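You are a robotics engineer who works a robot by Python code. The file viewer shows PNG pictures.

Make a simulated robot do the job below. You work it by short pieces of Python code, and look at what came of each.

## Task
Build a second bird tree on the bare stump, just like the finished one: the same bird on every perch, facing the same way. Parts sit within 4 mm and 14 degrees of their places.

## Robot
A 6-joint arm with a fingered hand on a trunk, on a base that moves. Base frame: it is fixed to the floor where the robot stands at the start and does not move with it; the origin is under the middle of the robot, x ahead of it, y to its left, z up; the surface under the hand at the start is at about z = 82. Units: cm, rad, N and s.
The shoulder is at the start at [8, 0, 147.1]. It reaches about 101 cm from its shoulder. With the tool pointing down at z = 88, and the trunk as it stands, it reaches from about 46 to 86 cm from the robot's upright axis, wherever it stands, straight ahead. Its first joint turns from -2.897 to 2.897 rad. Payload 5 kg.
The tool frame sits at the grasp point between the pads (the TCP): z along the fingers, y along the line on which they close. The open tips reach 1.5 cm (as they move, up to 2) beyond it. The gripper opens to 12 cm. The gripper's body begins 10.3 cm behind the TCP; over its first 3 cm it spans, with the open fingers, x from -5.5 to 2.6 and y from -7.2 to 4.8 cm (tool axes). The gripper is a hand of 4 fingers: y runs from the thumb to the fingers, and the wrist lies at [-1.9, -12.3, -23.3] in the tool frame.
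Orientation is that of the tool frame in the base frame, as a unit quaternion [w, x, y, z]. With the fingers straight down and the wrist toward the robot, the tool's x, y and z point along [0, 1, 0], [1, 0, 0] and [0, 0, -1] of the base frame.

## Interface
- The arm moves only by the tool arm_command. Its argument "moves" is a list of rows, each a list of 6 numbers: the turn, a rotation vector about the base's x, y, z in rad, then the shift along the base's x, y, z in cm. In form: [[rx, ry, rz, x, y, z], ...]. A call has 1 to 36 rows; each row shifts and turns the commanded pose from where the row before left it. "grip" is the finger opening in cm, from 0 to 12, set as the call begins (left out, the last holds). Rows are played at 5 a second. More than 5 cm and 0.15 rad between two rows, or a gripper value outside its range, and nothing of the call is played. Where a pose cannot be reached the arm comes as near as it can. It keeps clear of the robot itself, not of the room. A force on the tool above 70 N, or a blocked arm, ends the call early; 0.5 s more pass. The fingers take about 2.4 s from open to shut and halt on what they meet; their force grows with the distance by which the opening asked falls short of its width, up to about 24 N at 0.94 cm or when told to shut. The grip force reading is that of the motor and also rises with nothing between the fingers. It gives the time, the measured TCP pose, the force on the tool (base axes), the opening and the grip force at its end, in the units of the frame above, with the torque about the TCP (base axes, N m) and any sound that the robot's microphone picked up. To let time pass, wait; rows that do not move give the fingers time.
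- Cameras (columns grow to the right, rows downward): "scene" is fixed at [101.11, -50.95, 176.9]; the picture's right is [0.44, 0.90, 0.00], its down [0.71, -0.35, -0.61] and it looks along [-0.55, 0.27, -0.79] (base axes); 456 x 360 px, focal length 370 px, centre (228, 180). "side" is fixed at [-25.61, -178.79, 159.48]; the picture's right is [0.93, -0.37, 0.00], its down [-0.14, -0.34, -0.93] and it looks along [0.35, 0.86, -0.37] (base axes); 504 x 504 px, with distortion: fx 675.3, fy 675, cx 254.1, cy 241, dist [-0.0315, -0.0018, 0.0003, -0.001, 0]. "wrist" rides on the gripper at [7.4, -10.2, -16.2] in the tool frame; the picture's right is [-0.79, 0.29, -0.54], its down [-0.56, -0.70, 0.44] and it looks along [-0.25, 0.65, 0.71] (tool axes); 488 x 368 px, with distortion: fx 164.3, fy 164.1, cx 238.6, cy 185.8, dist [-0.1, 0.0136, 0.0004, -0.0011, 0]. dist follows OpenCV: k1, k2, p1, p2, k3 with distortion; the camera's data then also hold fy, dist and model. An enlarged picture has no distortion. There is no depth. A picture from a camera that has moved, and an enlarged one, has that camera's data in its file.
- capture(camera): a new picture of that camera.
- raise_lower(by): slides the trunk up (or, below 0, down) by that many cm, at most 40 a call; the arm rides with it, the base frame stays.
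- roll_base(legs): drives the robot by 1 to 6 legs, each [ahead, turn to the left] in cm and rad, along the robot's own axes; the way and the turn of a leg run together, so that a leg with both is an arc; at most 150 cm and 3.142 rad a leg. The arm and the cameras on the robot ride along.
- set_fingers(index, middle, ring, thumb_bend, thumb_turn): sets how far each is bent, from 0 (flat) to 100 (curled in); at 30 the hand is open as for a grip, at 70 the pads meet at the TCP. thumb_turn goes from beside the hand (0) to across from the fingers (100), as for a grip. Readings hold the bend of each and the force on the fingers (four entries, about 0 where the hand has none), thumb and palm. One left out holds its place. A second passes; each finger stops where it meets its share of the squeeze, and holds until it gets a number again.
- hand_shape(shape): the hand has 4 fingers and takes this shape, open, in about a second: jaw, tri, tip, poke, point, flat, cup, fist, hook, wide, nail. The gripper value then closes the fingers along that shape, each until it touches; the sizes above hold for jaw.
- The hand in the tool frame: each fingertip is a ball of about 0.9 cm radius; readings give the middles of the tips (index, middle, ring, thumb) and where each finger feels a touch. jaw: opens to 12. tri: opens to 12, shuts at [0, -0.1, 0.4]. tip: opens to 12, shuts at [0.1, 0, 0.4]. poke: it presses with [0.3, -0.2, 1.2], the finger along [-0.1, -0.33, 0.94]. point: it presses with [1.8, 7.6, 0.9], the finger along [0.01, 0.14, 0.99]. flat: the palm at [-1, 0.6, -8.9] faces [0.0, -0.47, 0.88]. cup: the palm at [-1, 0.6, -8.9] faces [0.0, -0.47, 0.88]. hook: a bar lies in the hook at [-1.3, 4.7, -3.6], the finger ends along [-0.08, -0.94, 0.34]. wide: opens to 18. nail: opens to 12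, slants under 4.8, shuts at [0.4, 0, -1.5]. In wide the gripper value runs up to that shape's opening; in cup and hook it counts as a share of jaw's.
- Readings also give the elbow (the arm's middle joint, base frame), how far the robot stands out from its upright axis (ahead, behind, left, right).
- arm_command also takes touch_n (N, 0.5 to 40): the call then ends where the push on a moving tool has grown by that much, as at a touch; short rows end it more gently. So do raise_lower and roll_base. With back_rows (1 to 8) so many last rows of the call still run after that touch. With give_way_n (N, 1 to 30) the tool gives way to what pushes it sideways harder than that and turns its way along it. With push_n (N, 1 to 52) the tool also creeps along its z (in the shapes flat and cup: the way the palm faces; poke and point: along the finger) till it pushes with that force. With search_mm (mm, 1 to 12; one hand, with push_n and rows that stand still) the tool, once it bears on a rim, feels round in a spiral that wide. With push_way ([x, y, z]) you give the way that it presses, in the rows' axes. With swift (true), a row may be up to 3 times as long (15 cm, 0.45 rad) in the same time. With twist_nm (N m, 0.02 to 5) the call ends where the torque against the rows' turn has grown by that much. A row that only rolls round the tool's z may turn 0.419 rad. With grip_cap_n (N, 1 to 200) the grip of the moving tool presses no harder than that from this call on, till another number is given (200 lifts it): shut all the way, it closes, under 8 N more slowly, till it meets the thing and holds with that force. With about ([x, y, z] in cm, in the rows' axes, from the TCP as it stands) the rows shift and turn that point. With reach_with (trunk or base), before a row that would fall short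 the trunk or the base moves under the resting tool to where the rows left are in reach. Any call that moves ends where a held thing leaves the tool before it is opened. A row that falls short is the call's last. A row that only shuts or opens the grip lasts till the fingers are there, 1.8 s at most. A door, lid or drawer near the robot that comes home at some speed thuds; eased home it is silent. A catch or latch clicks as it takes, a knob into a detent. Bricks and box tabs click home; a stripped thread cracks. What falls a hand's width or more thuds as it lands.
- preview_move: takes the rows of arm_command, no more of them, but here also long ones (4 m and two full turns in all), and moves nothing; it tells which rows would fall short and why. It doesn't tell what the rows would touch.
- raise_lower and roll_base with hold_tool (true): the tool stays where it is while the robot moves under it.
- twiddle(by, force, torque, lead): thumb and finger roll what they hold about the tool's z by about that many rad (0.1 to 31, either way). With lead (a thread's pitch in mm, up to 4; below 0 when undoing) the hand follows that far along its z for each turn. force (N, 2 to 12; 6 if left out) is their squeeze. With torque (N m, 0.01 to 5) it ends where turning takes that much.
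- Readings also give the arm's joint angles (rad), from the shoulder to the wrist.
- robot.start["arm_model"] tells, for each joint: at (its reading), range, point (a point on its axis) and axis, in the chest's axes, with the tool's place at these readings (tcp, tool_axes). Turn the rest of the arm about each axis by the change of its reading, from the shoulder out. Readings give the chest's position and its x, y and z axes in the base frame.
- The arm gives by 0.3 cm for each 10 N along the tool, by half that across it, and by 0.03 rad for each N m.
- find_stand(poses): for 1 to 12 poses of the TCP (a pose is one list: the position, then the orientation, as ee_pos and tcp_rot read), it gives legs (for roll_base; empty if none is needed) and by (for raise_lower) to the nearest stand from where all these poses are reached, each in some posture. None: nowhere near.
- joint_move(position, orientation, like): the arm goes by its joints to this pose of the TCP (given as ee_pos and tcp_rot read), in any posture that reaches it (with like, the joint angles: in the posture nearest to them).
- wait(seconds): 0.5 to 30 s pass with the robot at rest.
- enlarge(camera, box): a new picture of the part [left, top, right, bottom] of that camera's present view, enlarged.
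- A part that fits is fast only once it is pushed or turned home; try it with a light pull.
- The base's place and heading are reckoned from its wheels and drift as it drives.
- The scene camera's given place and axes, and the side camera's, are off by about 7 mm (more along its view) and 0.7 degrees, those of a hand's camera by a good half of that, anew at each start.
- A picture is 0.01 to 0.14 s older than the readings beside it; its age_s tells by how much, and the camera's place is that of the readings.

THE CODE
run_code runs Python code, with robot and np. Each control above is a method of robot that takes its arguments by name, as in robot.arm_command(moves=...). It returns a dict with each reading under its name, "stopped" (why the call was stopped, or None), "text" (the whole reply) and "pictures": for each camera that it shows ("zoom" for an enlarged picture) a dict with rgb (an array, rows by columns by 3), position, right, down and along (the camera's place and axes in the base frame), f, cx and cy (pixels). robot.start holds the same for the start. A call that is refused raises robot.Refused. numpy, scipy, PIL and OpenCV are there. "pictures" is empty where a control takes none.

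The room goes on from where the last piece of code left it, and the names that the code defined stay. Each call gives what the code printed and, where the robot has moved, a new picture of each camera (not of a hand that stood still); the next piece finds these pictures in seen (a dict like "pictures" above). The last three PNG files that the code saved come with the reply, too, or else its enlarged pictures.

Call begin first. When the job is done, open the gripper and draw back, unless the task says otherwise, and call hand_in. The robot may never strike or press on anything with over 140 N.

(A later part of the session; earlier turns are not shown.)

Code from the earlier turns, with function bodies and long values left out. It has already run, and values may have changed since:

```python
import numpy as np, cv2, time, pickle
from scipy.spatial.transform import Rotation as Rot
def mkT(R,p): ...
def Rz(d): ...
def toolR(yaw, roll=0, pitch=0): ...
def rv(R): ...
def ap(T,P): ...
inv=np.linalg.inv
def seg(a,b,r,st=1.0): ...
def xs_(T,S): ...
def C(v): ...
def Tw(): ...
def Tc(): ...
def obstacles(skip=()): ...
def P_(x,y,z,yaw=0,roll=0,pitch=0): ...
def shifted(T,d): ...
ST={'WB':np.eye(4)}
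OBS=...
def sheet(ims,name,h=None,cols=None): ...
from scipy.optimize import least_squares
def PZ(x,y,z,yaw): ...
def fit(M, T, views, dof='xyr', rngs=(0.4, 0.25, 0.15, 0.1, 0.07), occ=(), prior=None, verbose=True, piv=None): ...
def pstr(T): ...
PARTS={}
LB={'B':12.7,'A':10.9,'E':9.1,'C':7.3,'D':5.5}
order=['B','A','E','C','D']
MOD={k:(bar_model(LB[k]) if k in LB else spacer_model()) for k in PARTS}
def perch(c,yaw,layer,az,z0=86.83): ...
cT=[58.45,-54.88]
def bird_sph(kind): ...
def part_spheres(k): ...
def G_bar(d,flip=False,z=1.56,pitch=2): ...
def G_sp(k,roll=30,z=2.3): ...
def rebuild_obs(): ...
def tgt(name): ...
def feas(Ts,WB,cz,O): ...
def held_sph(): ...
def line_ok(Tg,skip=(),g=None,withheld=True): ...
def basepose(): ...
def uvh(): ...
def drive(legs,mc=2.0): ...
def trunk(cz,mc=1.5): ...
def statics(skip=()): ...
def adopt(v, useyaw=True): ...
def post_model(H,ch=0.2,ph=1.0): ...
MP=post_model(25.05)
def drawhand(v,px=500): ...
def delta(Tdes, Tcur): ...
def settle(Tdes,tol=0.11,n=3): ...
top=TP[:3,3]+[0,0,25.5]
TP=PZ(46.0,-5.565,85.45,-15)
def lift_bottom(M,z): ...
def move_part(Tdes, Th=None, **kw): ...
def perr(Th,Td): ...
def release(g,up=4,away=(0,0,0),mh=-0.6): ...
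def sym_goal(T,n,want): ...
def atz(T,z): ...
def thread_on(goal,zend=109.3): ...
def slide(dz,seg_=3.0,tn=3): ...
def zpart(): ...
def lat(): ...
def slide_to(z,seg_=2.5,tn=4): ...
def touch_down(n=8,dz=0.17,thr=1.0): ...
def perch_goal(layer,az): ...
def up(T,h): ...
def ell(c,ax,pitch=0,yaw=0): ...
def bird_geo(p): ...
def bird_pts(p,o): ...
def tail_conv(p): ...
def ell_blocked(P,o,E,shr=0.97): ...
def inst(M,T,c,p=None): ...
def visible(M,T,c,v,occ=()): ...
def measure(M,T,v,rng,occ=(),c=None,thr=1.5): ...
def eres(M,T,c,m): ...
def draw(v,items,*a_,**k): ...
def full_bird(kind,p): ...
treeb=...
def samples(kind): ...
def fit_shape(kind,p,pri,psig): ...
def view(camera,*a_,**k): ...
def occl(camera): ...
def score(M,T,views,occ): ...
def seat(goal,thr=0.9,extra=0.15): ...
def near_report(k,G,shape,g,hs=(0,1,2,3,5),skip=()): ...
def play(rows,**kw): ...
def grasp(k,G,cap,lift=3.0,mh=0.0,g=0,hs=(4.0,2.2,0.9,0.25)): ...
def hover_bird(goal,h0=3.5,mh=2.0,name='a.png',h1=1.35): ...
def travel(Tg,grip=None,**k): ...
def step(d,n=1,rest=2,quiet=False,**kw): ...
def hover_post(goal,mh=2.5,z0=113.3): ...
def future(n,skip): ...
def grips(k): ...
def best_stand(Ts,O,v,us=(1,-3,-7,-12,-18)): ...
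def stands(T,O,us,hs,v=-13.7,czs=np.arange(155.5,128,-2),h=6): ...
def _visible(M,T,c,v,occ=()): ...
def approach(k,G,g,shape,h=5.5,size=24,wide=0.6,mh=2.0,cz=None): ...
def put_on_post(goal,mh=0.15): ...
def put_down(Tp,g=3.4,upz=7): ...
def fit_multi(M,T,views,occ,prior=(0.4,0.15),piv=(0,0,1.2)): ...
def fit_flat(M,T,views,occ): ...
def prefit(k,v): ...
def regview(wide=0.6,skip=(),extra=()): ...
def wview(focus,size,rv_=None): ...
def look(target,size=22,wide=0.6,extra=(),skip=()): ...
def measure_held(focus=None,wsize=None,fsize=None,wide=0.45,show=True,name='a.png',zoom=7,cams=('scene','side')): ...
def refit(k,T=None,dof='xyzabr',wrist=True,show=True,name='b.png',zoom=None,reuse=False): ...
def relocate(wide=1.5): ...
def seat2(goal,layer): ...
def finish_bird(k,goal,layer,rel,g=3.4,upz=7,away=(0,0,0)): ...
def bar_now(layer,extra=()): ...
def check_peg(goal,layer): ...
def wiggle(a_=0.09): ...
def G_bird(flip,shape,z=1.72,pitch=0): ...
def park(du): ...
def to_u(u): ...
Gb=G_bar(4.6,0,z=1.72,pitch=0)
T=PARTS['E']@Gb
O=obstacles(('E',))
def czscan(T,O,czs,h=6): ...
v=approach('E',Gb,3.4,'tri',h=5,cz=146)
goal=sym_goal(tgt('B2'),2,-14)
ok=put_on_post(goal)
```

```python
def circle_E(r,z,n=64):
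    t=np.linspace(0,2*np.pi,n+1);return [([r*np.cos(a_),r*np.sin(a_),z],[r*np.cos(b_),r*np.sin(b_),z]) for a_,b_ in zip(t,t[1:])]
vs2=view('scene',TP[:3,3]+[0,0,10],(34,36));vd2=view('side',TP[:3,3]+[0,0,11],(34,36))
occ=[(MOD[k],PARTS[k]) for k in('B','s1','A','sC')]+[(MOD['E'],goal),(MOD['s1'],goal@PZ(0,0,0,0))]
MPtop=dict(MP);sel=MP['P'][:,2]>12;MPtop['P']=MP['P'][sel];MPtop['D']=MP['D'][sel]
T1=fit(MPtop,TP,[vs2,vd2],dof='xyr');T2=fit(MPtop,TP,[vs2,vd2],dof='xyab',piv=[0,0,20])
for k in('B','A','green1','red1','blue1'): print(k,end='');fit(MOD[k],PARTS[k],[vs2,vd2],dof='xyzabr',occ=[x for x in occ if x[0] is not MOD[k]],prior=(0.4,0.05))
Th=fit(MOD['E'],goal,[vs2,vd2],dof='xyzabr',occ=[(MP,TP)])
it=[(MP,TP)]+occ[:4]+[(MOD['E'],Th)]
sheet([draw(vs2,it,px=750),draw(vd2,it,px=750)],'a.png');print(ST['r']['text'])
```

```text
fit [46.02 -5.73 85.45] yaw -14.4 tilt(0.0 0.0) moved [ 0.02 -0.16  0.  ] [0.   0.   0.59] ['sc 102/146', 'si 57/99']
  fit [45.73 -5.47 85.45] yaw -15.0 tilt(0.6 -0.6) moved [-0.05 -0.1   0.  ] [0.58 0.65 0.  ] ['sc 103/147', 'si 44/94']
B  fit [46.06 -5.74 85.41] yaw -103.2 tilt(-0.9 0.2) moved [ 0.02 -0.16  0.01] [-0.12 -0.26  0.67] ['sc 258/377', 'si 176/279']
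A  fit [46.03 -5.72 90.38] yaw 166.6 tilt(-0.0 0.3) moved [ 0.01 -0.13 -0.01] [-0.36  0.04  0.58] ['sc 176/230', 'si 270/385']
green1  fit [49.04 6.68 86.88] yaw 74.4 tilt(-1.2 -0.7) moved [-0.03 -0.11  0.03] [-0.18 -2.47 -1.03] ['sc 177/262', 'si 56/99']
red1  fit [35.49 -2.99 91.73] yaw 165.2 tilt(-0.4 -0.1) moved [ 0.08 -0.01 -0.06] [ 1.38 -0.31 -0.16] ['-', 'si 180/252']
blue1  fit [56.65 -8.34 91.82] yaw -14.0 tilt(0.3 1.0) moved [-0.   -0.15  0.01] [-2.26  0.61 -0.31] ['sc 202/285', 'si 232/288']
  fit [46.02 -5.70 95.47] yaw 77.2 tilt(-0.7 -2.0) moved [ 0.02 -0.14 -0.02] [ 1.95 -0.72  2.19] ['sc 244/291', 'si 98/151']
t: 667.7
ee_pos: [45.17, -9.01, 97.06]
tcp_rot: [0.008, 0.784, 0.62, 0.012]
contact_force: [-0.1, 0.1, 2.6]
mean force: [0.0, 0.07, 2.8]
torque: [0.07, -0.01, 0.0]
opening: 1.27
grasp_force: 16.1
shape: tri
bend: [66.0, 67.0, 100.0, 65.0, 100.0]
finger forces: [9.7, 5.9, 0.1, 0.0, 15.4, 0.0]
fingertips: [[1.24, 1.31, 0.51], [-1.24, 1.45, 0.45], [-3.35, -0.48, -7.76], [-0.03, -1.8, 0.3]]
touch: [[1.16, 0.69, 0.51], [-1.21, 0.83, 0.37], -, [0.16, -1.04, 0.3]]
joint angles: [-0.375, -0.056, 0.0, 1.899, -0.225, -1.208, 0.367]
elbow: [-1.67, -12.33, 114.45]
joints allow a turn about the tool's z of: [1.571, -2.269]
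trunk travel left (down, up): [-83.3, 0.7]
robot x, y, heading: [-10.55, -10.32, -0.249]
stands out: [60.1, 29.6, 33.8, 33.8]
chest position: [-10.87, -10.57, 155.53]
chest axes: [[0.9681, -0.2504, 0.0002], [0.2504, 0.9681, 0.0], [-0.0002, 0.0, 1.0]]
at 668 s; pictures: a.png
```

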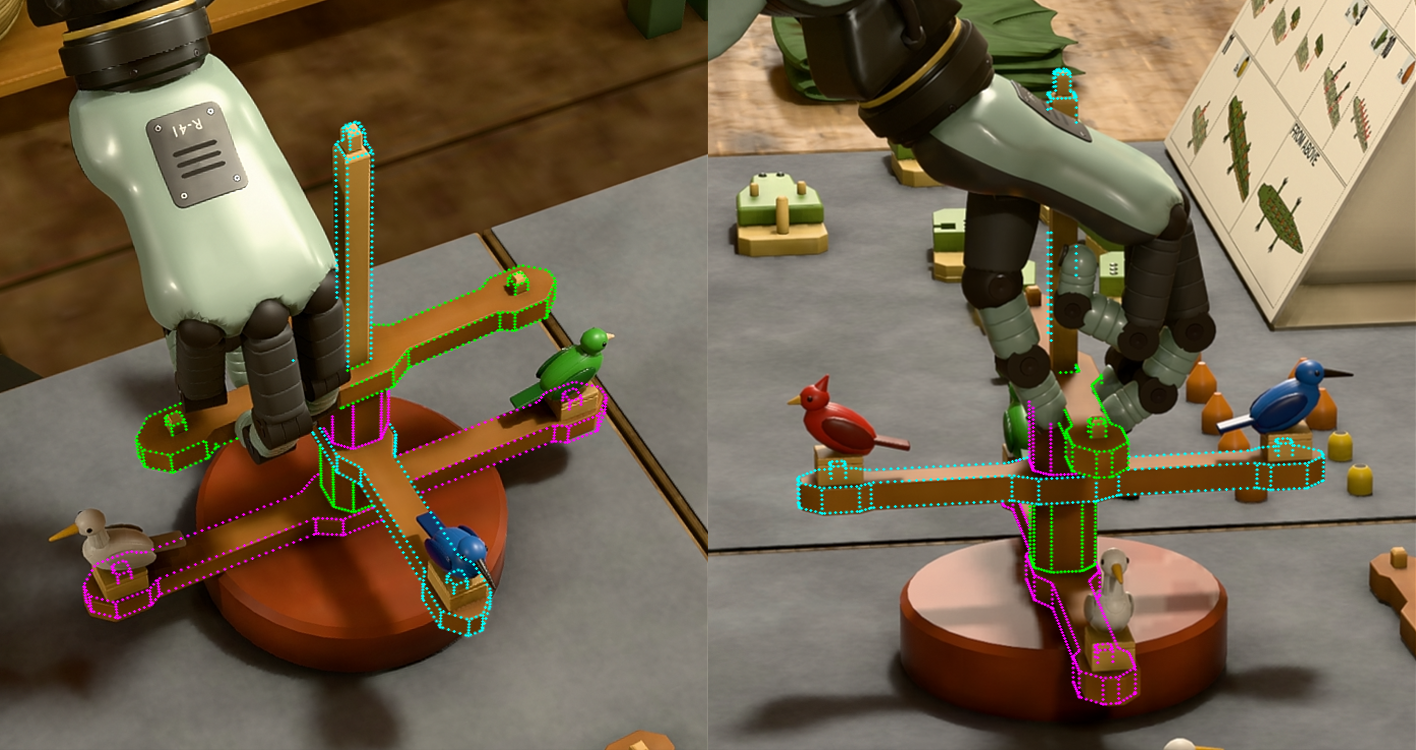

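```python
lib=r'''
def move_tree(D):
    global TP,top
    TP=D@TP;top=TP[:3,3]+[0,0,25.5]
    for k in PLACED: PARTS[k]=D@PARTS[k]
    rebuild_obs()
def track_tree(views=None):
    vv=views or [view('scene',TP[:3,3]+[0,0,11],(30,34)),view('side',TP[:3,3]+[0,0,12],(30,32))]
    items=[(MP,TP)]+[(MOD[k],PARTS[k]) for k in PLACED if 'bp' not in MOD[k]];occ=[(MOD[k],PARTS[k]) for k in PLACED if 'bp' in MOD[k]]
    if ST['held']: occ.append((MOD[ST['held']],Tw()@inv(ST['G'])))
    e=np.zeros(3);c0=TP[:3,3].copy()
    def Dm(e): R=Rz(np.degrees(e[2]));return mkT(R,c0-R@c0+[e[0],e[1],0])
    cs=[C(v) for v in vv]
    for rng in(0.3,0.15,0.08):
        D=Dm(e);ms=[(M,T,c,measure(M,D@T,v,rng,[(m_,D@t_) for m_,t_ in items+occ if t_ is not T],c)) for M,T in items for v,c in zip(vv,cs)]
        def f(d):
            D=Dm(e+d);return np.concatenate([eres(M,D@T,c,m)*m['w'] for M,T,c,m in ms if m is not None])
        e=e+least_squares(f,np.zeros(3),loss='cauchy',f_scale=max(rng/4,0.025),x_scale=[1,1,.1]).x
    print('  tree moved',e[:2],round(np.degrees(e[2]),2))
    if np.linalg.norm(e[:2])>0.06 or abs(e[2])>0.005: move_tree(Dm(e))
def put_on_post(goal,mh=0.15):
    m=line_ok(goal@ST['G'],withheld=False)
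    e=np.linalg.norm((ST['Th'][:3,3]-goal[:3,3])[:2])
    if m[0]<1.2 or m[1]<mh or m[3]<0.02 or e>0.16: raise RuntimeError('not ready %s %.2f'%(m,e))
    if not thread_on(goal,max(109.4,goal[2,3]+0.8)): return False
    if not slide_to(goal[2,3]+0.55): return False
    ok=touch_down();k=ST['held'];f_=goal[:3,3]+[0,0,1];fs=(2*LB[k]+6,14) if k in LB else (11,12)
    regview(0.45);vv=[wview(f_,26 if k in LB else 13)]+[view(c,f_,fs) for c in('scene','side')]
    occ=[it for it in statics() if np.linalg.norm(it[1][:2,3]-goal[:2,3])<16]
    Th=fit(MOD[k],goal,vv,dof='xyzabr',occ=occ,prior=(0.2,0.05),rngs=(0.3,0.2,0.12,0.07,0.05));perr(Th,goal)
    ST['Th']=Th;ST['Thc']=ST['Tc'].copy();ST['Tt']=vv[0]['Tt'];ST['G']=inv(Th)@ST['Tt']
    sheet([draw(v,[(MOD[k],Th)]+occ,f_,7,330) for v in vv],'c.png');return ok and abs(Th[2,3]-goal[2,3])<0.2
'''
open('lib14.py','w').write(lib);exec(lib)
PLACED=['B','s1','green1','white1','A','sC','blue1','red1']
ST['G']=inv(Th)@Tw();track_tree([vs2,vd2]);print(pstr(TP))
goal=sym_goal(tgt('B2'),2,-14)
ST['Th']=Th;ST['Thc']=ST['Tc'].copy();ST['Tt']=Tw()
move_part(mkT(goal[:3,:3],Th[:3,3]+[0,0,0.05]));print(ST['r']['mean force']);ST['Th']=goal.copy()
release(4.0,5,-Tc()[:3,0]*1.5);PLACED.append('E');refit('E');perr(PARTS['E'],goal)
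Gs=G_sp(3,30,2.5);czscan(PARTS['sN']@Gs,obstacles(('sN',)),(155.5,153,150,147));print(near_report('sN',Gs,'tri',4.4))
```

```text
tree moved [ 0.02 -0.14] 0.67
[46.02 -5.71 85.45] yaw -14.3 tilt(0.0 0.0)
[-0.36, -0.53, 0.55]
  released: opening 3.95 ff [0.0, 0.0, 0.1, 0.0, 0.1, 0.0]
  reg [-0.04  0.14 -0.02] [ 0.13 -0.05  0.07] 1813/3144 tcp shift [-0.01  0.18 -0.04]
  fit [46.00 -5.69 95.42] yaw 76.5 tilt(0.3 -0.1) moved [-0.02  0.02 -0.07] [0.13 0.28 0.86] ['wr 283/318', 'sc 313/365', 'si 195/301']
  part-goal [-0.02  0.02 -0.07] rot [0.13 0.28 0.86]
[(155.5, None), (153, (3.8, 0.36, 0.4, 10.4)), (150, (3.7, 0.56, 0.7, 10.1)), (147, (3.0, 0.53, 0.88, 9.9))]
{'tree': np.float64(0.89), 'sN': np.float64(0.69)}
at 672 s; pictures: scene, wrist, side, b.png
```

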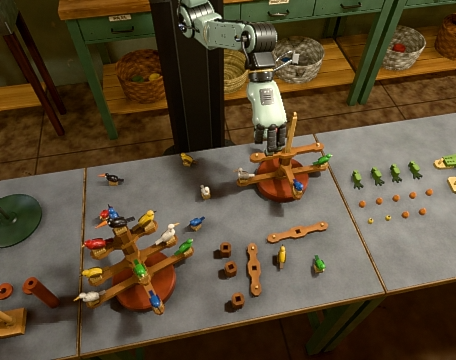

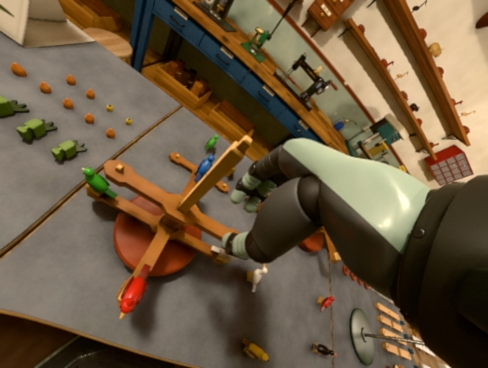

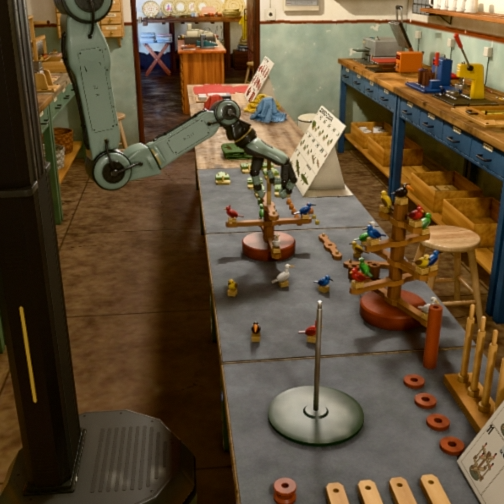

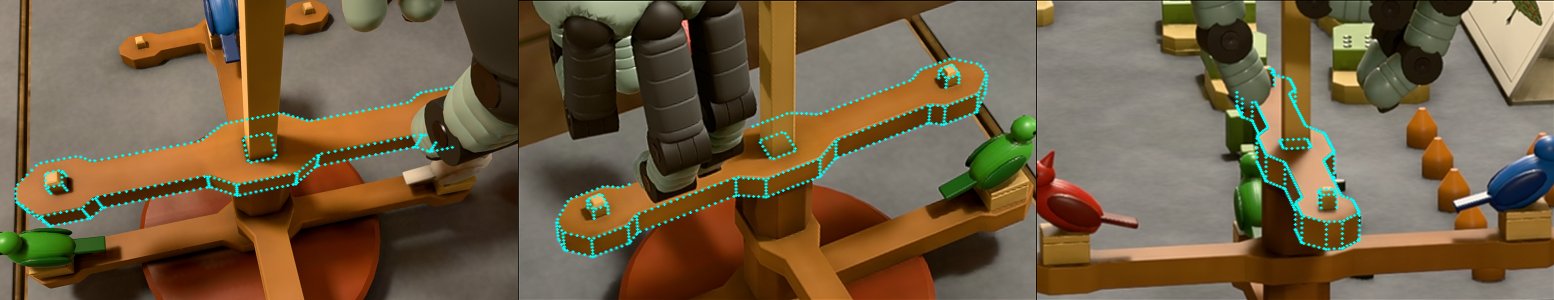

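```python
v=approach('sN',Gs,4.3,'tri',h=5,cz=151);prefit('sN',v)
sheet([view('scene',[57,-37,88],(24,20),px=500),view('side',[57,-37,90],(24,20),px=500)],'a.png')
```

```text
plan ends: arm 9.4 4.6 hand 2.6 3.3 self 5.4 13.4
  path nodes 3 rows 27 min clear [4.56 2.59]
Traceback (most recent call last):
  File "code94", line 2, in <module>
    v=approach('sN',Gs,4.3,'tri',h=5,cz=151);prefit('sN',v)
  File "code74", line 11, in approach
    if dz>0.4: trunk(cz)
               ~~~~~^^^^
RuntimeError: trunk clearance 1.4
at 680 s; pictures: scene, wrist, side
```

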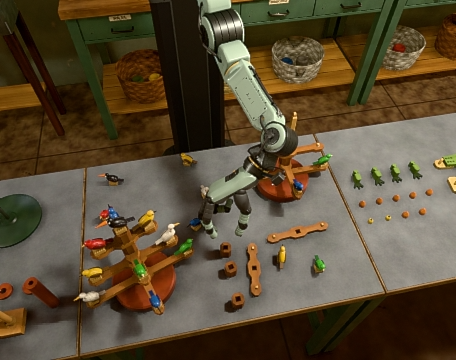

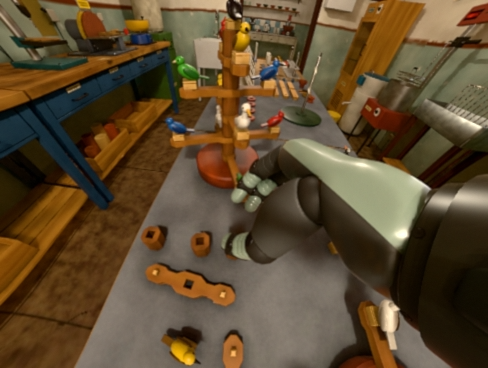

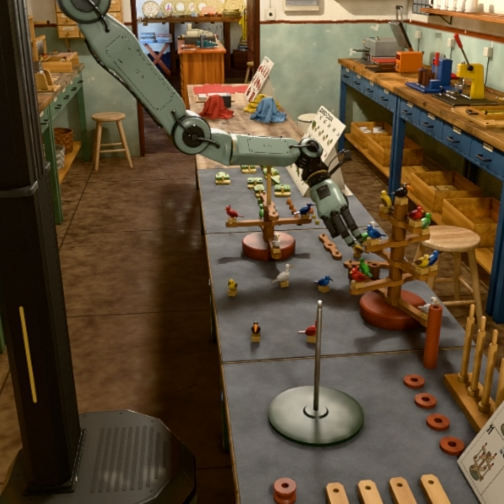

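```python
S=[seg([*cT,84],[*cT,110],1.7),seg([*cT,78],[*cT,78.1],9)]
for i,k in enumerate(order): S.append(xs_(PZ(*cT,85.42+5.03*i,5+90*((i+1)%2)),part_spheres(k))*[1,1,1,1.1])
for kind,L_ in treeb.items():
    for i,az in L_: S.append(xs_(perch(cT,5,i,az),np.vstack([bird_sph(kind),[[x,y,.7,.8] for x in(-.5,.5) for y in(-.3,.3)]]))*[1,1,1,1.1]+[0,0,0.05,0.05])
S.append(xs_(PZ(*cT,110.55,-85),bird_sph('black')*[1,1,1,1.2]));OBS['tree']=np.vstack(S)
print(near_report('sN',Gs,'tri',4.3,hs=(0,2,4,6,8)))
trunk(151,mc=1.0)
v=approach('sN',Gs,4.3,'tri',h=5);prefit('sN',v)
sheet([view('scene',[57,-37,88],(24,20),px=500),view('side',[57,-37,90],(24,20),px=500)],'a.png')
```

```text
{'sN': np.float64(0.64)}
  plan ends: arm 3.7 3.8 hand 2.6 2.5 self 13.5 13.4
  path nodes 2 rows 2 min clear [3.79 2.52]
  reg [ 0.01  0.25 -0.  ] [-0.08  0.03  0.04] 1602/2230 tcp shift [0.01 0.22 0.01]
  true-cmd [0.05 0.31 0.09] [-0.11 -0.11  0.  ]
  descent clearance (arm, hand, self, joint) [ 3.58  1.84 13.54  0.5 ] to part 0.64
  fit [60.24 -32.23 81.80] yaw -25.7 tilt(0.0 0.0) moved [ 0. -0.  0.] [0.   0.   0.67] ['wr 53/53', 'sc 188/196', 'si 111/190']
  wrist score 0.66
at 684 s; pictures: scene, wrist, side, b.png, a.png
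```

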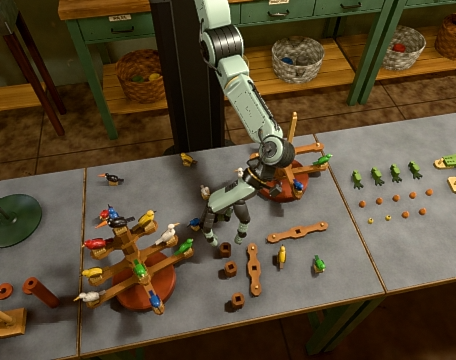

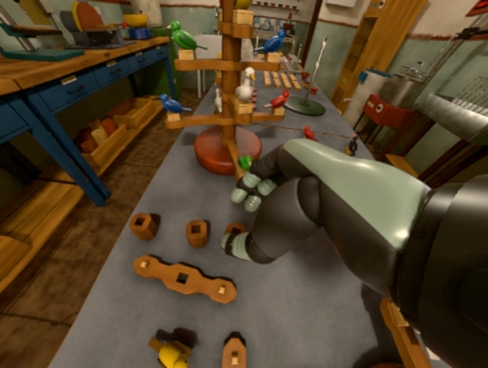

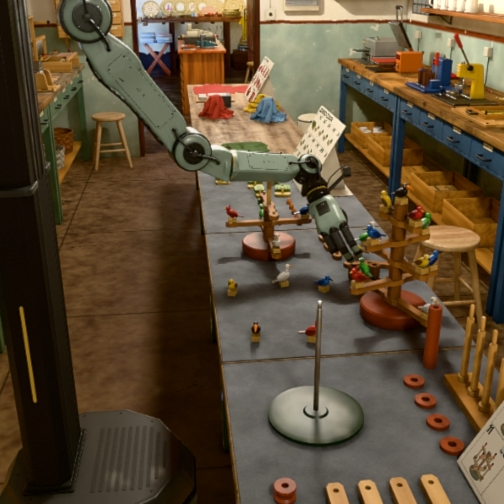

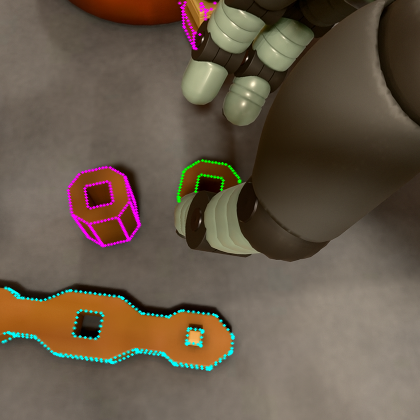

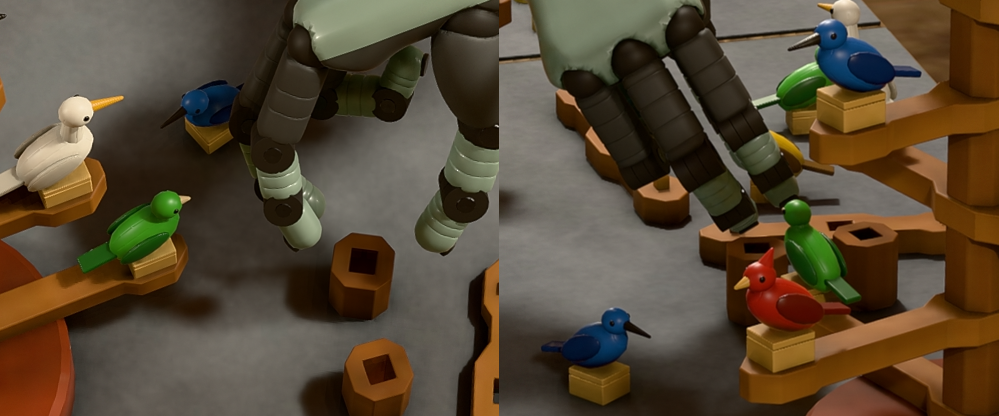

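```python
grasp('sN',Gs,10,5)
trunk(155.5)
Th=measure_held(show=False)
track_tree()
goal=sym_goal(tgt('S2'),4,-14)
Th=hover_post(goal)
ok=put_on_post(goal);print(ok)
```

```text
at grip [-0.21 -0.16 -0.09] [0.1, 0.1, 0.0, 0.1, 0.1, 0.0]
  closed 2.45 7.4 [3.4, 3.8, 0.0, 0.0, 7.2, 0.0] [[0.91, 1.41, 0.32], [-0.91, 1.46, 0.59], None, [-0.1, -1.73, 0.3]]
  lifted 2.45 [3.3, 3.9, 0.0, 0.1, 7.2, 0.0]
  reg [-0.12 -0.25 -0.05] [ 0.05 -0.02  0.11] 1732/2542 tcp shift [-0.09 -0.24 -0.06]
  fit [60.34 -32.25 91.45] yaw -25.0 tilt(-1.1 -0.2) moved [-0.05 -0.09  0.17] [ 0.11 -1.07  0.58] ['wr 130/142', 'sc 146/172', 'si 50/79']
  tree moved [-0.   -0.02] -0.02
  plan ends: arm 4.4 18.8 hand 5.4 1.7 self 13.3 6.8
  path nodes 3 rows 34 min clear [5.01 1.74]
  reg [-0.02 -0.04  0.13] [-0.1  -0.07  0.07] 1026/2063 tcp shift [ 0.01 -0.06  0.15]
  fit [46.03 -5.54 113.38] yaw 79.4 tilt(-1.8 -4.7) moved [ 0.11  0.42 -0.26] [ 4.93 -1.86  3.64] ['wr 116/121', 'sc 17/21', 'si 99/127']
  part-goal [ 0.02  0.17 16.49] rot [ 4.66 -1.91  3.7 ]
  slide clearance [8.23 0.43 4.2  0.32]
  reg [-0.07 -0.08  0.08] [-0.06 -0.06  0.08] 1225/2320 tcp shift [-0.05 -0.09  0.1 ]
  fit [46.01 -5.71 111.80] yaw 76.0 tilt(0.2 -0.1) moved [0.05 0.   0.13] [0.08 0.32 0.39] ['wr 118/123', 'sc 14/20', 'si 78/118']
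  part-goal [-0.01  0.   14.91] rot [0.13 0.18 0.3 ]
  z 110.44 F [0.02, 0.01, -0.29] ff [3.9, 2.2, 0.0, 5.7]
  z 110.26 F [-0.21, 0.02, -0.21] ff [3.8, 2.0, 0.1, 5.4]
  z 109.85 F [-0.35, -0.04, 0.38] ff [3.7, 2.0, 0.1, 5.8]
  z 109.71 F [-0.18, -0.28, 0.41] ff [3.8, 1.9, 0.1, 5.6]
  z 109.37 F [-0.15, -0.06, -0.48] ff [3.9, 2.1, 0.1, 5.5]
  z 109.16 F [-0.37, -0.02, 0.17] ff [3.9, 2.0, 0.1, 5.4]
  z 106.65 F [-0.07, 0.27, -0.18] ff [4.0, 1.9, 0.1, 5.7]
  z 104.27 F [-1.17, 0.19, 0.21] ff [3.7, 2.0, 0.0, 6.1]
  z 101.64 F [0.4, -0.76, -0.29] ff [4.3, 1.9, 0.0, 5.7]
  z 99.20 F [-0.09, -0.49, -0.11] ff [3.8, 2.5, 0.1, 5.7]
  z 97.60 F [-0.69, -1.07, 0.32] ff [3.8, 2.6, 0.0, 5.9]
  z 97.28 F [-0.29, -0.82, -0.09] ff [3.9, 3.0, 0.0, 6.1]
  z 97.01 F [-0.1, -0.46, 0.03] ff [3.6, 3.2, 0.0, 6.0]
  z 96.93 F [-0.03, -0.29, 0.06] ff [3.6, 3.1, 0.1, 6.0]
  z 96.82 F [0.41, -0.74, 0.42] ff [3.9, 3.3, 0.1, 5.9]
  z 96.68 F [0.31, 0.78, 2.78] ff [6.0, 3.7, 0.0, 8.9]
  reg [-0.11  0.02 -0.03] [-0.02 -0.1   0.08] 1255/1885 tcp shift [-0.07  0.03 -0.01]
  fit [45.99 -5.76 96.80] yaw 76.7 tilt(0.3 0.4) moved [-0.03 -0.05 -0.09] [-0.39  0.34  1.01] ['wr 103/107', 'sc 20/26', 'si 83/109']
  part-goal [-0.03 -0.05 -0.09] rot [-0.39  0.34  1.01]
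True
at 725 s; pictures: scene, wrist, side, a.png, c.png
```

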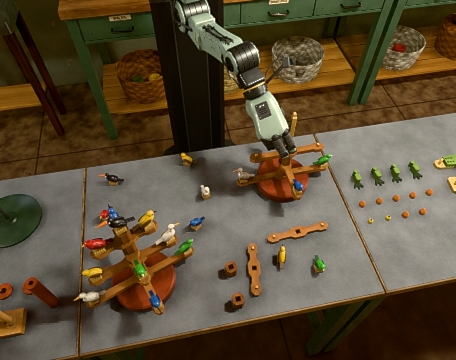

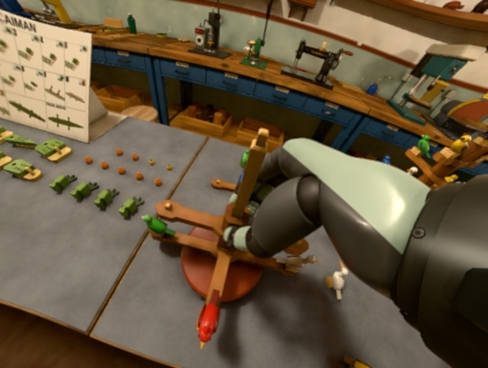

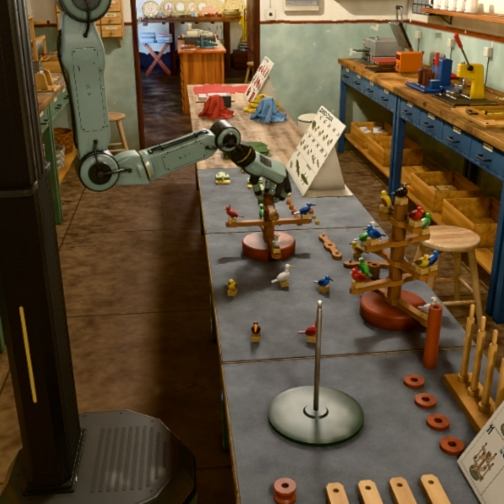

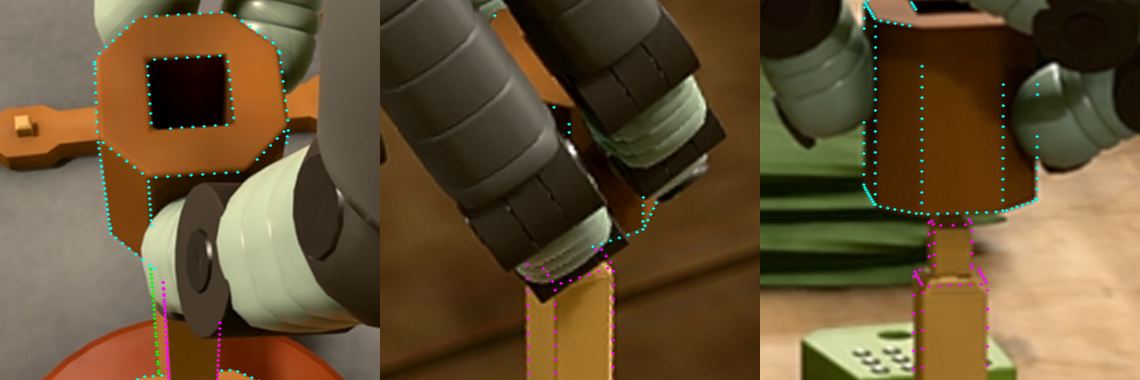

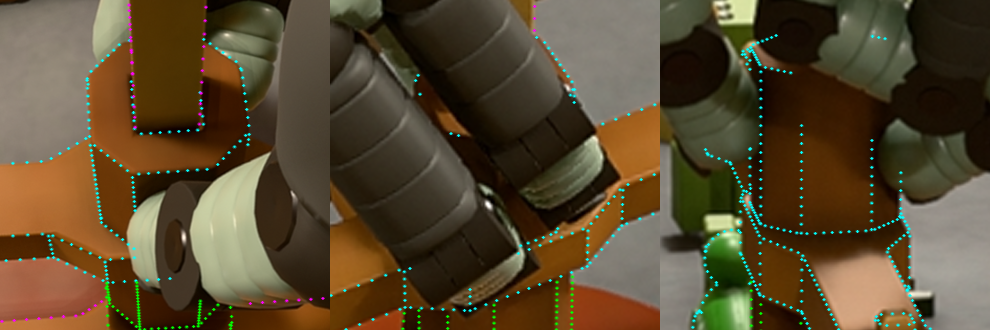

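```python
step([0,0,0.08],1,0);release(4.8,1.0,-Tc()[:3,2]*6);PLACED.append('sN')
Gt=G_bird(0,'tri');czscan(PARTS['white2']@Gt,obstacles(('white2',)),(155.5,153));print(near_report('white2',Gt,'tri',3.4))
v=approach('white2',Gt,3.4,'tri',h=7);prefit('white2',v)
grasp('white2',Gt,8,7)
Th=measure_held(zoom=9)
```

```text
z 96.82 F [0.4, 0.9, 1.5] ff [5.7, 3.4, 0.0, 8.6]
  released: opening 4.75 ff [0.0, 0.0, 0.0, 0.0, 0.0, 0.0]
[(155.5, (3.8, 0.45, 1.3, 4.5)), (153, (3.8, 0.39, 1.39, 4.5))]
{'white2': np.float64(0.51)}
  plan ends: arm 12.9 7.1 hand 2.2 2.8 self 4.8 7.6
  path nodes 3 rows 19 min clear [7.1  2.81]
  reg [-0.09  0.   -0.08] [-0.03 -0.04  0.03] 1800/2468 tcp shift [-0.08 -0.01 -0.08]
  true-cmd [-0.04  0.05 -0.09] [-0.21  0.06  0.42]
  descent clearance (arm, hand, self, joint) [3.83 2.54 7.66 0.45] to part 0.66
  fit [40.52 -29.42 81.82] yaw -1.4 tilt(0.0 0.0) moved [0.01 0.01 0.  ] [0.   0.   0.74] ['wr 185/231', 'sc 202/295', 'si 217/309']
  wrist score 0.57
  at grip [-0.14  0.03 -0.06] [0.1, 0.1, 0.0, 0.1, 0.0, 0.0]
  closed 1.52 8.0 [4.5, 3.2, 0.1, 0.0, 7.7, 0.0] [[1.08, 0.69, 0.53], [-0.95, 0.86, 0.39], None, [0.1, -1.15, 0.33]]
  lifted 1.53 [4.7, 3.6, 0.1, 0.1, 8.1, 0.0]
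  reg [ 0.02  0.06 -0.02] [-0.12 -0.08  0.02] 1651/2265 tcp shift [ 0.05  0.02 -0.01]
  scores [0.56 0.56 0.53 0.52 0.45] 7
  fit [40.56 -29.33 88.87] yaw 5.8 tilt(1.4 -0.5) moved [ 0. -0.  0.] [-0.02  0.01 -0.01] ['wr 146/165', 'sc 199/287', 'si 73/102']
at 746 s; pictures: scene, wrist, side, b.png, a.png
```

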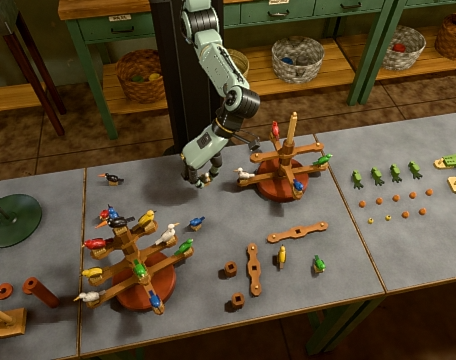

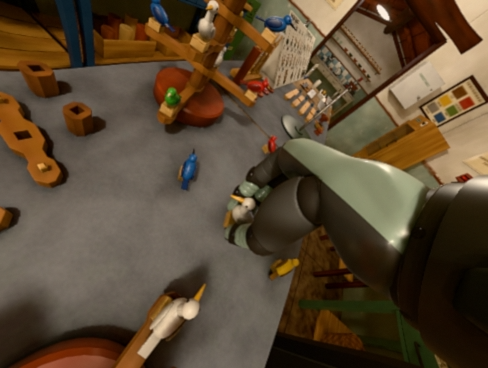

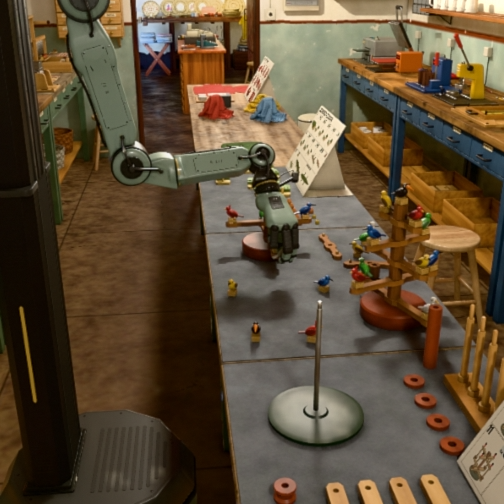

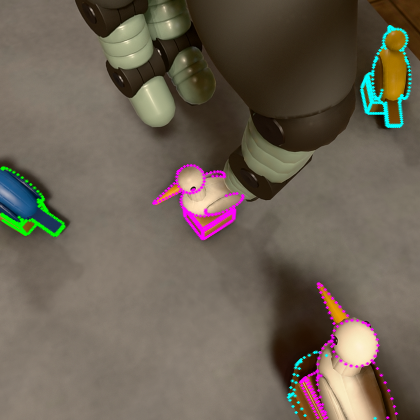

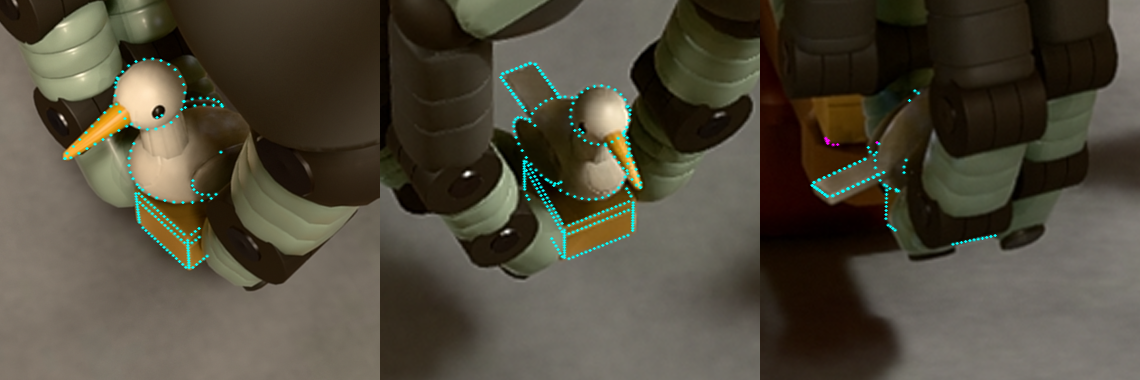

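```python
def seat3(goal,layer):
    e=ST['Th'][:3,3]-goal[:3,3];h=e[2];step([-0.6*e[0],-0.6*e[1],-(h-1.1)],1,1)
    r=step([0,0,-0.35],3,2)
    if r['mean force'][2]<1.2: r=step([0,0,-0.3],3,2)
    for i in range(4):
        if layer is None:
            Th=measure_held(goal[:3,3]+[0,0,0.7],zoom=8);g2=goal;rel=ap(inv(goal),Th[:3,3]);print('  bird on peg frame',rel)
        else: rel,g2=check_peg(goal,layer)
        if rel[2]<0.62 and np.linalg.norm(rel[:2])<0.2: return [rel[0],rel[1],ST['Th'][2,3]-goal[2,3]]
        if i==3 or np.linalg.norm(rel[:2])>0.3: break
        move_part(mkT(goal[:3,:3],[*g2[:2,3],goal[2,3]+0.45]),rest=1);wiggle(0.07+0.02*i)
    return None
def place_bird(layer,az,g=3.6,upz=7):
    k=ST['held'];track_tree()
    if layer is None: goal=tgt('top')
    else: refit(order[layer],wrist=False,show=False);goal=perch_goal(layer,az)
    print(pstr(goal));Th=hover_bird(goal,name='c.png');ST['goal']=goal
    e=ap(inv(goal),Th[:3,3]);a_=np.degrees(rv(Th[:3,:3]@goal[:3,:3].T))
    if np.linalg.norm(e[:2])>0.15 or np.abs(a_).max()>3.5 or ST['score']<0.42: raise RuntimeError('not aligned')
    rel=seat3(goal,layer)
    if rel is None: raise RuntimeError('not on the peg')
    finish_bird(k,goal,layer,rel,g=g,upz=upz);PLACED.append(k)
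place_bird(2,90,upz=7.5)
```

```text
tree moved [ 0. -0.] 0.06
  fit [45.86 -5.57 95.20] yaw 76.6 tilt(-0.1 -0.4) moved [-0.13  0.12 -0.22] [ 0.23 -0.35  0.07] ['sc 300/356', '-']
[47.97 3.27 96.65] yaw 76.6 tilt(-0.1 -0.4)
  plan ends: arm 7.3 9.4 hand 4.6 2.2 self 7.6 7.5
  path nodes 3 rows 29 min clear [5.95 2.16]
  reg [ 0.09 -0.   -0.03] [ 0.09  0.02 -0.03] 1270/2360 tcp shift [ 0.08  0.02 -0.05]
  scores [0.55 0.55 0.51 0.5  0.47] 7
  fit [47.96 3.38 100.24] yaw 77.2 tilt(2.5 -2.2) moved [-0. -0.  0.] [ 0.01 -0.08 -0.01] ['wr 136/169', 'sc 5/9', 'si 95/156']
  part-goal [-0.01  0.11  3.59] rot [1.88 2.56 0.69]
  seat clearance [8.33 0.24 6.99 0.58]
  reg [0.01 0.04 0.01] [ 0.14 -0.01 -0.01] 1199/2112 tcp shift [ 0.01  0.07 -0.02]
  scores [0.57 0.53 0.52 0.49 0.47] 7
  fit [48.04 3.16 97.76] yaw 77.9 tilt(-0.2 0.2) moved [-0. -0. -0.] [-0.19  0.03 -0.05] ['wr 145/167', 'sc 3/9', 'si 97/140']
  part-goal [ 0.07 -0.11  1.1 ] rot [-0.57 -0.17  1.33]
  reg [-0.02 -0.15 -0.04] [ 0.14  0.01 -0.08] 1174/2258 tcp shift [-0.04 -0.12 -0.07]
  scores [0.53 0.52 0.42 0.4  0.4 ] 7
  fit [47.96 3.16 97.98] yaw 74.5 tilt(0.3 -0.9) moved [-0.  0.  0.] [-0.01 -0.03  0.04] ['wr 145/168', 'sc 5/12', 'si 99/168']
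  part-goal [-0.01 -0.11  1.32] rot [ 0.5   0.41 -2.08]
  reg [ 0.01 -0.13  0.08] [ 0.03 -0.03  0.02] 1222/2259 tcp shift [ 0.02 -0.12  0.07]
  scores [0.58 0.57 0.57 0.51 0.48] 7
  fit [47.88 3.40 98.21] yaw 76.7 tilt(-0.7 0.5) moved [0.   0.01 0.  ] [ 0.02 -0.08 -0.1 ] ['wr 136/166', 'sc 4/7', 'si 141/197']
  part-goal [-0.09  0.13  1.56] rot [-0.87 -0.59  0.14]
Traceback (most recent call last):
  File "code98", line 24, in <module>
    place_bird(2,90,upz=7.5)
    ~~~~~~~~~~^^^^^^^^^^^^^^
  File "code98", line 20, in place_bird
    if np.linalg.norm(e[:2])>0.15 or np.abs(a_).max()>3.5 or ST['score']<0.42: raise RuntimeError('not aligned')
                                                                               ^^^^^^^^^^^^^^^^^^^^^^^^^^^^^^^^^
RuntimeError: not aligned
at 757 s; pictures: scene, wrist, side, c.png
```

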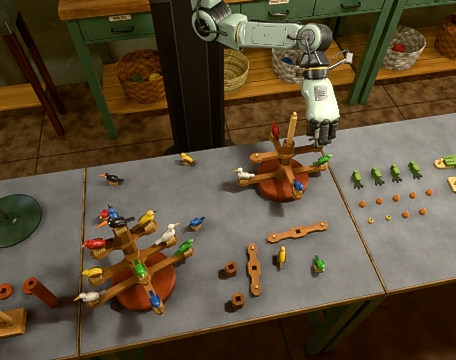

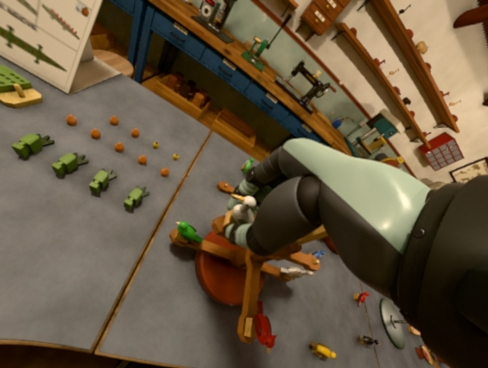

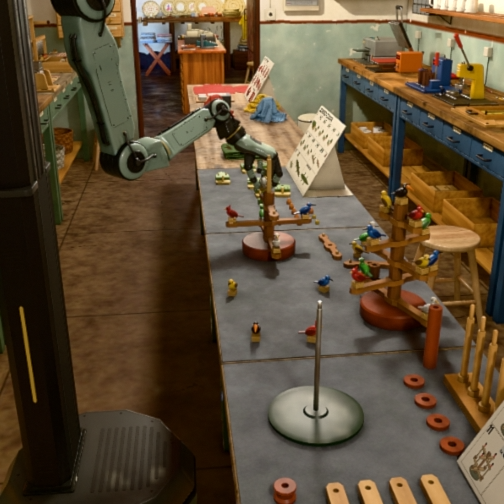

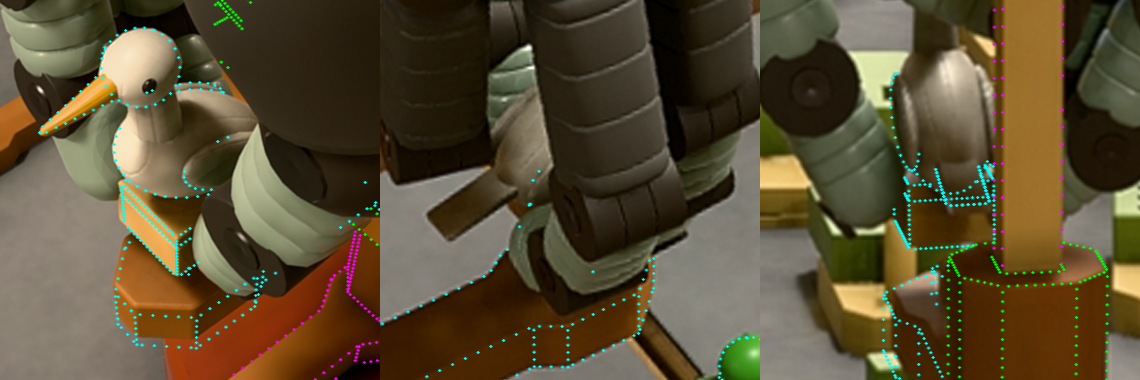

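```python
def fit_bar(layer,vv,extra=()):
    b_=order[layer];T=PARTS[b_].copy();T[:3,3]=TP[:3,3]+[0,0,5.0*layer-0.04]
    return fit(MOD[b_],T,vv,dof='xyzabr',occ=list(extra)+statics((b_,)),prior=(0.008,0.08),rngs=(0.4,0.3,0.2,0.12,0.07))
def bar_now(layer,extra=(),wrist=True):
    b_=order[layer];vv=([wview(PARTS[b_][:3,3],2*LB[b_]+6)] if wrist else [])+[view(c,PARTS[b_][:3,3],(2*LB[b_]+6,12)) for c in('scene','side')]
    return fit_bar(layer,vv,extra)
def align_bird(layer,az,h1=1.35,n=4,name='c.png'):
    k=ST['held'];goal=tgt('top') if layer is None else perch_goal(layer,az)
    for i in range(n):
        Th=measure_held(goal[:3,3]+[0,0,1.5],zoom=8,name=name)
        if layer is not None and i<2: PARTS[order[layer]]=bar_now(layer,[(MOD[k],Th)]);goal=perch_goal(layer,az)
        perr(Th,goal);e=ap(inv(goal),Th[:3,3]);a_=np.degrees(rv(Th[:3,:3]@goal[:3,:3].T))
        if e[2]<1.7 and np.linalg.norm(e[:2])<0.09 and np.abs(a_).max()<2.5: break
        if i==0: adopt(ST['vv'][0],False);print('  seat clearance',line_ok(goal@ST['G'],withheld=False))
        if i<n-1:
            Td=up(goal,h1)
            if e[2]<2: Td=mkT(Rot.from_rotvec(0.75*rv(Td[:3,:3]@Th[:3,:3].T)).as_matrix()@Th[:3,:3],Th[:3,3]+0.75*(Td[:3,3]-Th[:3,3]))
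            move_part(Td,rest=3)
    ST['goal']=goal;return goal,e,a_
def place_bird(layer,az,g=3.6,upz=7,go_=True):
    k=ST['held']
    if go_:
        track_tree();goal=tgt('top') if layer is None else perch_goal(layer,az);travel(up(goal,3.5)@ST['G'])
    goal,e,a_=align_bird(layer,az)
    if np.linalg.norm(e[:2])>0.15 or np.abs(a_).max()>3.5 or ST['score']<0.42: raise RuntimeError('not aligned')
    rel=seat3(goal,layer)
    if rel is None: raise RuntimeError('not on the peg')
    step([0,0,-(rel[2]-0.08)],3,2);ST['Th']=goal.copy();release(g,upz);PLACED.append(k)
    regview(0.45,skip=(k,),extra=[(MOD[k],goal)])
    if layer is not None: PARTS[order[layer]]=bar_now(layer)
    g2=goal if layer is None else perch_goal(layer,az)
    refit(k,g2,zoom=9,reuse=True);perr(PARTS[k],g2)
PARTS['E']=bar_now(2,wrist=False);rebuild_obs()
place_bird(2,90,upz=7.5,go_=False)
```

```text
fit [46.00 -5.71 95.41] yaw 76.8 tilt(0.4 -0.2) moved [-0.01  0.    0.  ] [-0.17  0.48  0.18] ['sc 266/333', 'si 199/291']
  reg [ 0.   -0.17  0.09] [ 0.11 -0.06  0.01] 1321/2251 tcp shift [ 0.02 -0.14  0.07]
  scores [0.55 0.53 0.53 0.49 0.45] 7
  fit [47.90 3.38 98.18] yaw 78.6 tilt(-0.7 -0.0) moved [ 0. -0. -0.] [-0.06 -0.02 -0.05] ['wr 143/166', 'sc 9/13', 'si 108/178']
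  fit [46.00 -5.69 95.41] yaw 76.8 tilt(0.5 -0.2) moved [-0.02  0.01  0.  ] [0.07 0.05 0.03] ['wr 194/247', 'sc 261/332', 'si 191/292']
  part-goal [-0.19  0.21  1.35] rot [-0.22 -1.13  1.81]
  seat clearance [8.23 0.38 7.08 0.64]
  reg [-0.14  0.19 -0.  ] [ 0.14 -0.05  0.02] 1307/2224 tcp shift [-0.12  0.23 -0.02]
  scores [0.51 0.5  0.48 0.46 0.44] 7
  fit [48.06 3.21 98.12] yaw 75.8 tilt(-0.9 0.3) moved [-0.  0.  0.] [ 0.15 -0.07  0.04] ['wr 136/165', 'sc 3/5', 'si 79/139']
  fit [46.00 -5.70 95.41] yaw 76.8 tilt(0.5 -0.2) moved [-0.02  0.01 -0.  ] [-0.01  0.01 -0.02] ['wr 202/266', 'sc 259/329', 'si 184/291']
  part-goal [-0.03  0.05  1.29] rot [-0.51 -1.36 -0.94]
  z 97.90 F [-0.2, -0.6, -0.3] ff [4.5, 3.1, 0.0, 7.7]
  z 97.59 F [0.12, 0.0, -0.49] ff [4.5, 3.0, 0.0, 7.7]
  z 97.42 F [0.03, 0.01, 0.52] ff [4.5, 3.1, 0.0, 7.7]
  reg [-0.08  0.06  0.02] [ 0.16 -0.07  0.03] 1293/2124 tcp shift [-0.05  0.11 -0.01]
  scores [0.58 0.56 0.56 0.5  0.5 ] 7
  fit [48.10 3.16 97.35] yaw 77.3 tilt(-0.4 1.3) moved [ 0. -0. -0.] [0.02 0.   0.08] ['wr 140/164', 'sc 2/5', 'si 82/123']
  fit [45.99 -5.71 95.44] yaw 76.5 tilt(0.5 0.9) moved [-0.03 -0.    0.03] [-1.15  0.03 -0.26] ['wr 187/255', 'sc 252/316', 'si 194/283']
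  peg moved [ 0.03  0.   -0.15] bird on peg frame [-0.02  0.02  0.67] [-0.39 -0.88  0.76]
  reg [ 0.07  0.11 -0.04] [0.1  0.06 0.04] 1208/2016 tcp shift [ 0.07  0.15 -0.06]
  scores [0.56 0.56 0.51 0.49 0.45] 7
  fit [48.14 3.19 97.34] yaw 75.8 tilt(0.6 0.5) moved [-0.    0.01  0.01] [ 0.07 -0.06  0.14] ['wr 139/170', 'sc 2/5', 'si 73/114']
  fit [46.00 -5.68 95.41] yaw 76.1 tilt(0.2 -0.1) moved [-0.02  0.03  0.  ] [-0.16 -0.27 -0.72] ['wr 159/210', 'sc 233/305', 'si 177/279']
  peg moved [ 0.1  -0.01 -0.01] bird on peg frame [0.02 0.06 0.52] [-0.56  0.4  -0.27]
  z 96.95 F [-0.18, -0.7, 0.25] ff [5.1, 2.9, 0.0, 8.2]
  released: opening 3.49 ff [0.0, 0.0, 0.0, 0.1, 0.0, 0.1]
  reg [-0.03  0.1  -0.17] [0.11 0.01 0.09] 1461/2847 tcp shift [-0.02  0.14 -0.19]
  fit [45.99 -5.69 95.43] yaw 75.9 tilt(0.3 0.4) moved [-0.02  0.02  0.02] [-0.6  -0.13 -0.87] ['wr 210/260', 'sc 273/333', 'si 182/277']
  fit [48.11 3.23 96.75] yaw 76.8 tilt(1.6 0.4) moved [-0.11  0.08 -0.01] [0.01 1.25 0.92] ['wr 210/241', 'sc 163/233', 'si 126/158']
  part-goal [-0.11  0.08 -0.01] rot [0.01 1.25 0.92]
at 768 s; pictures: scene, wrist, side, c.png, a.png, b.png
```

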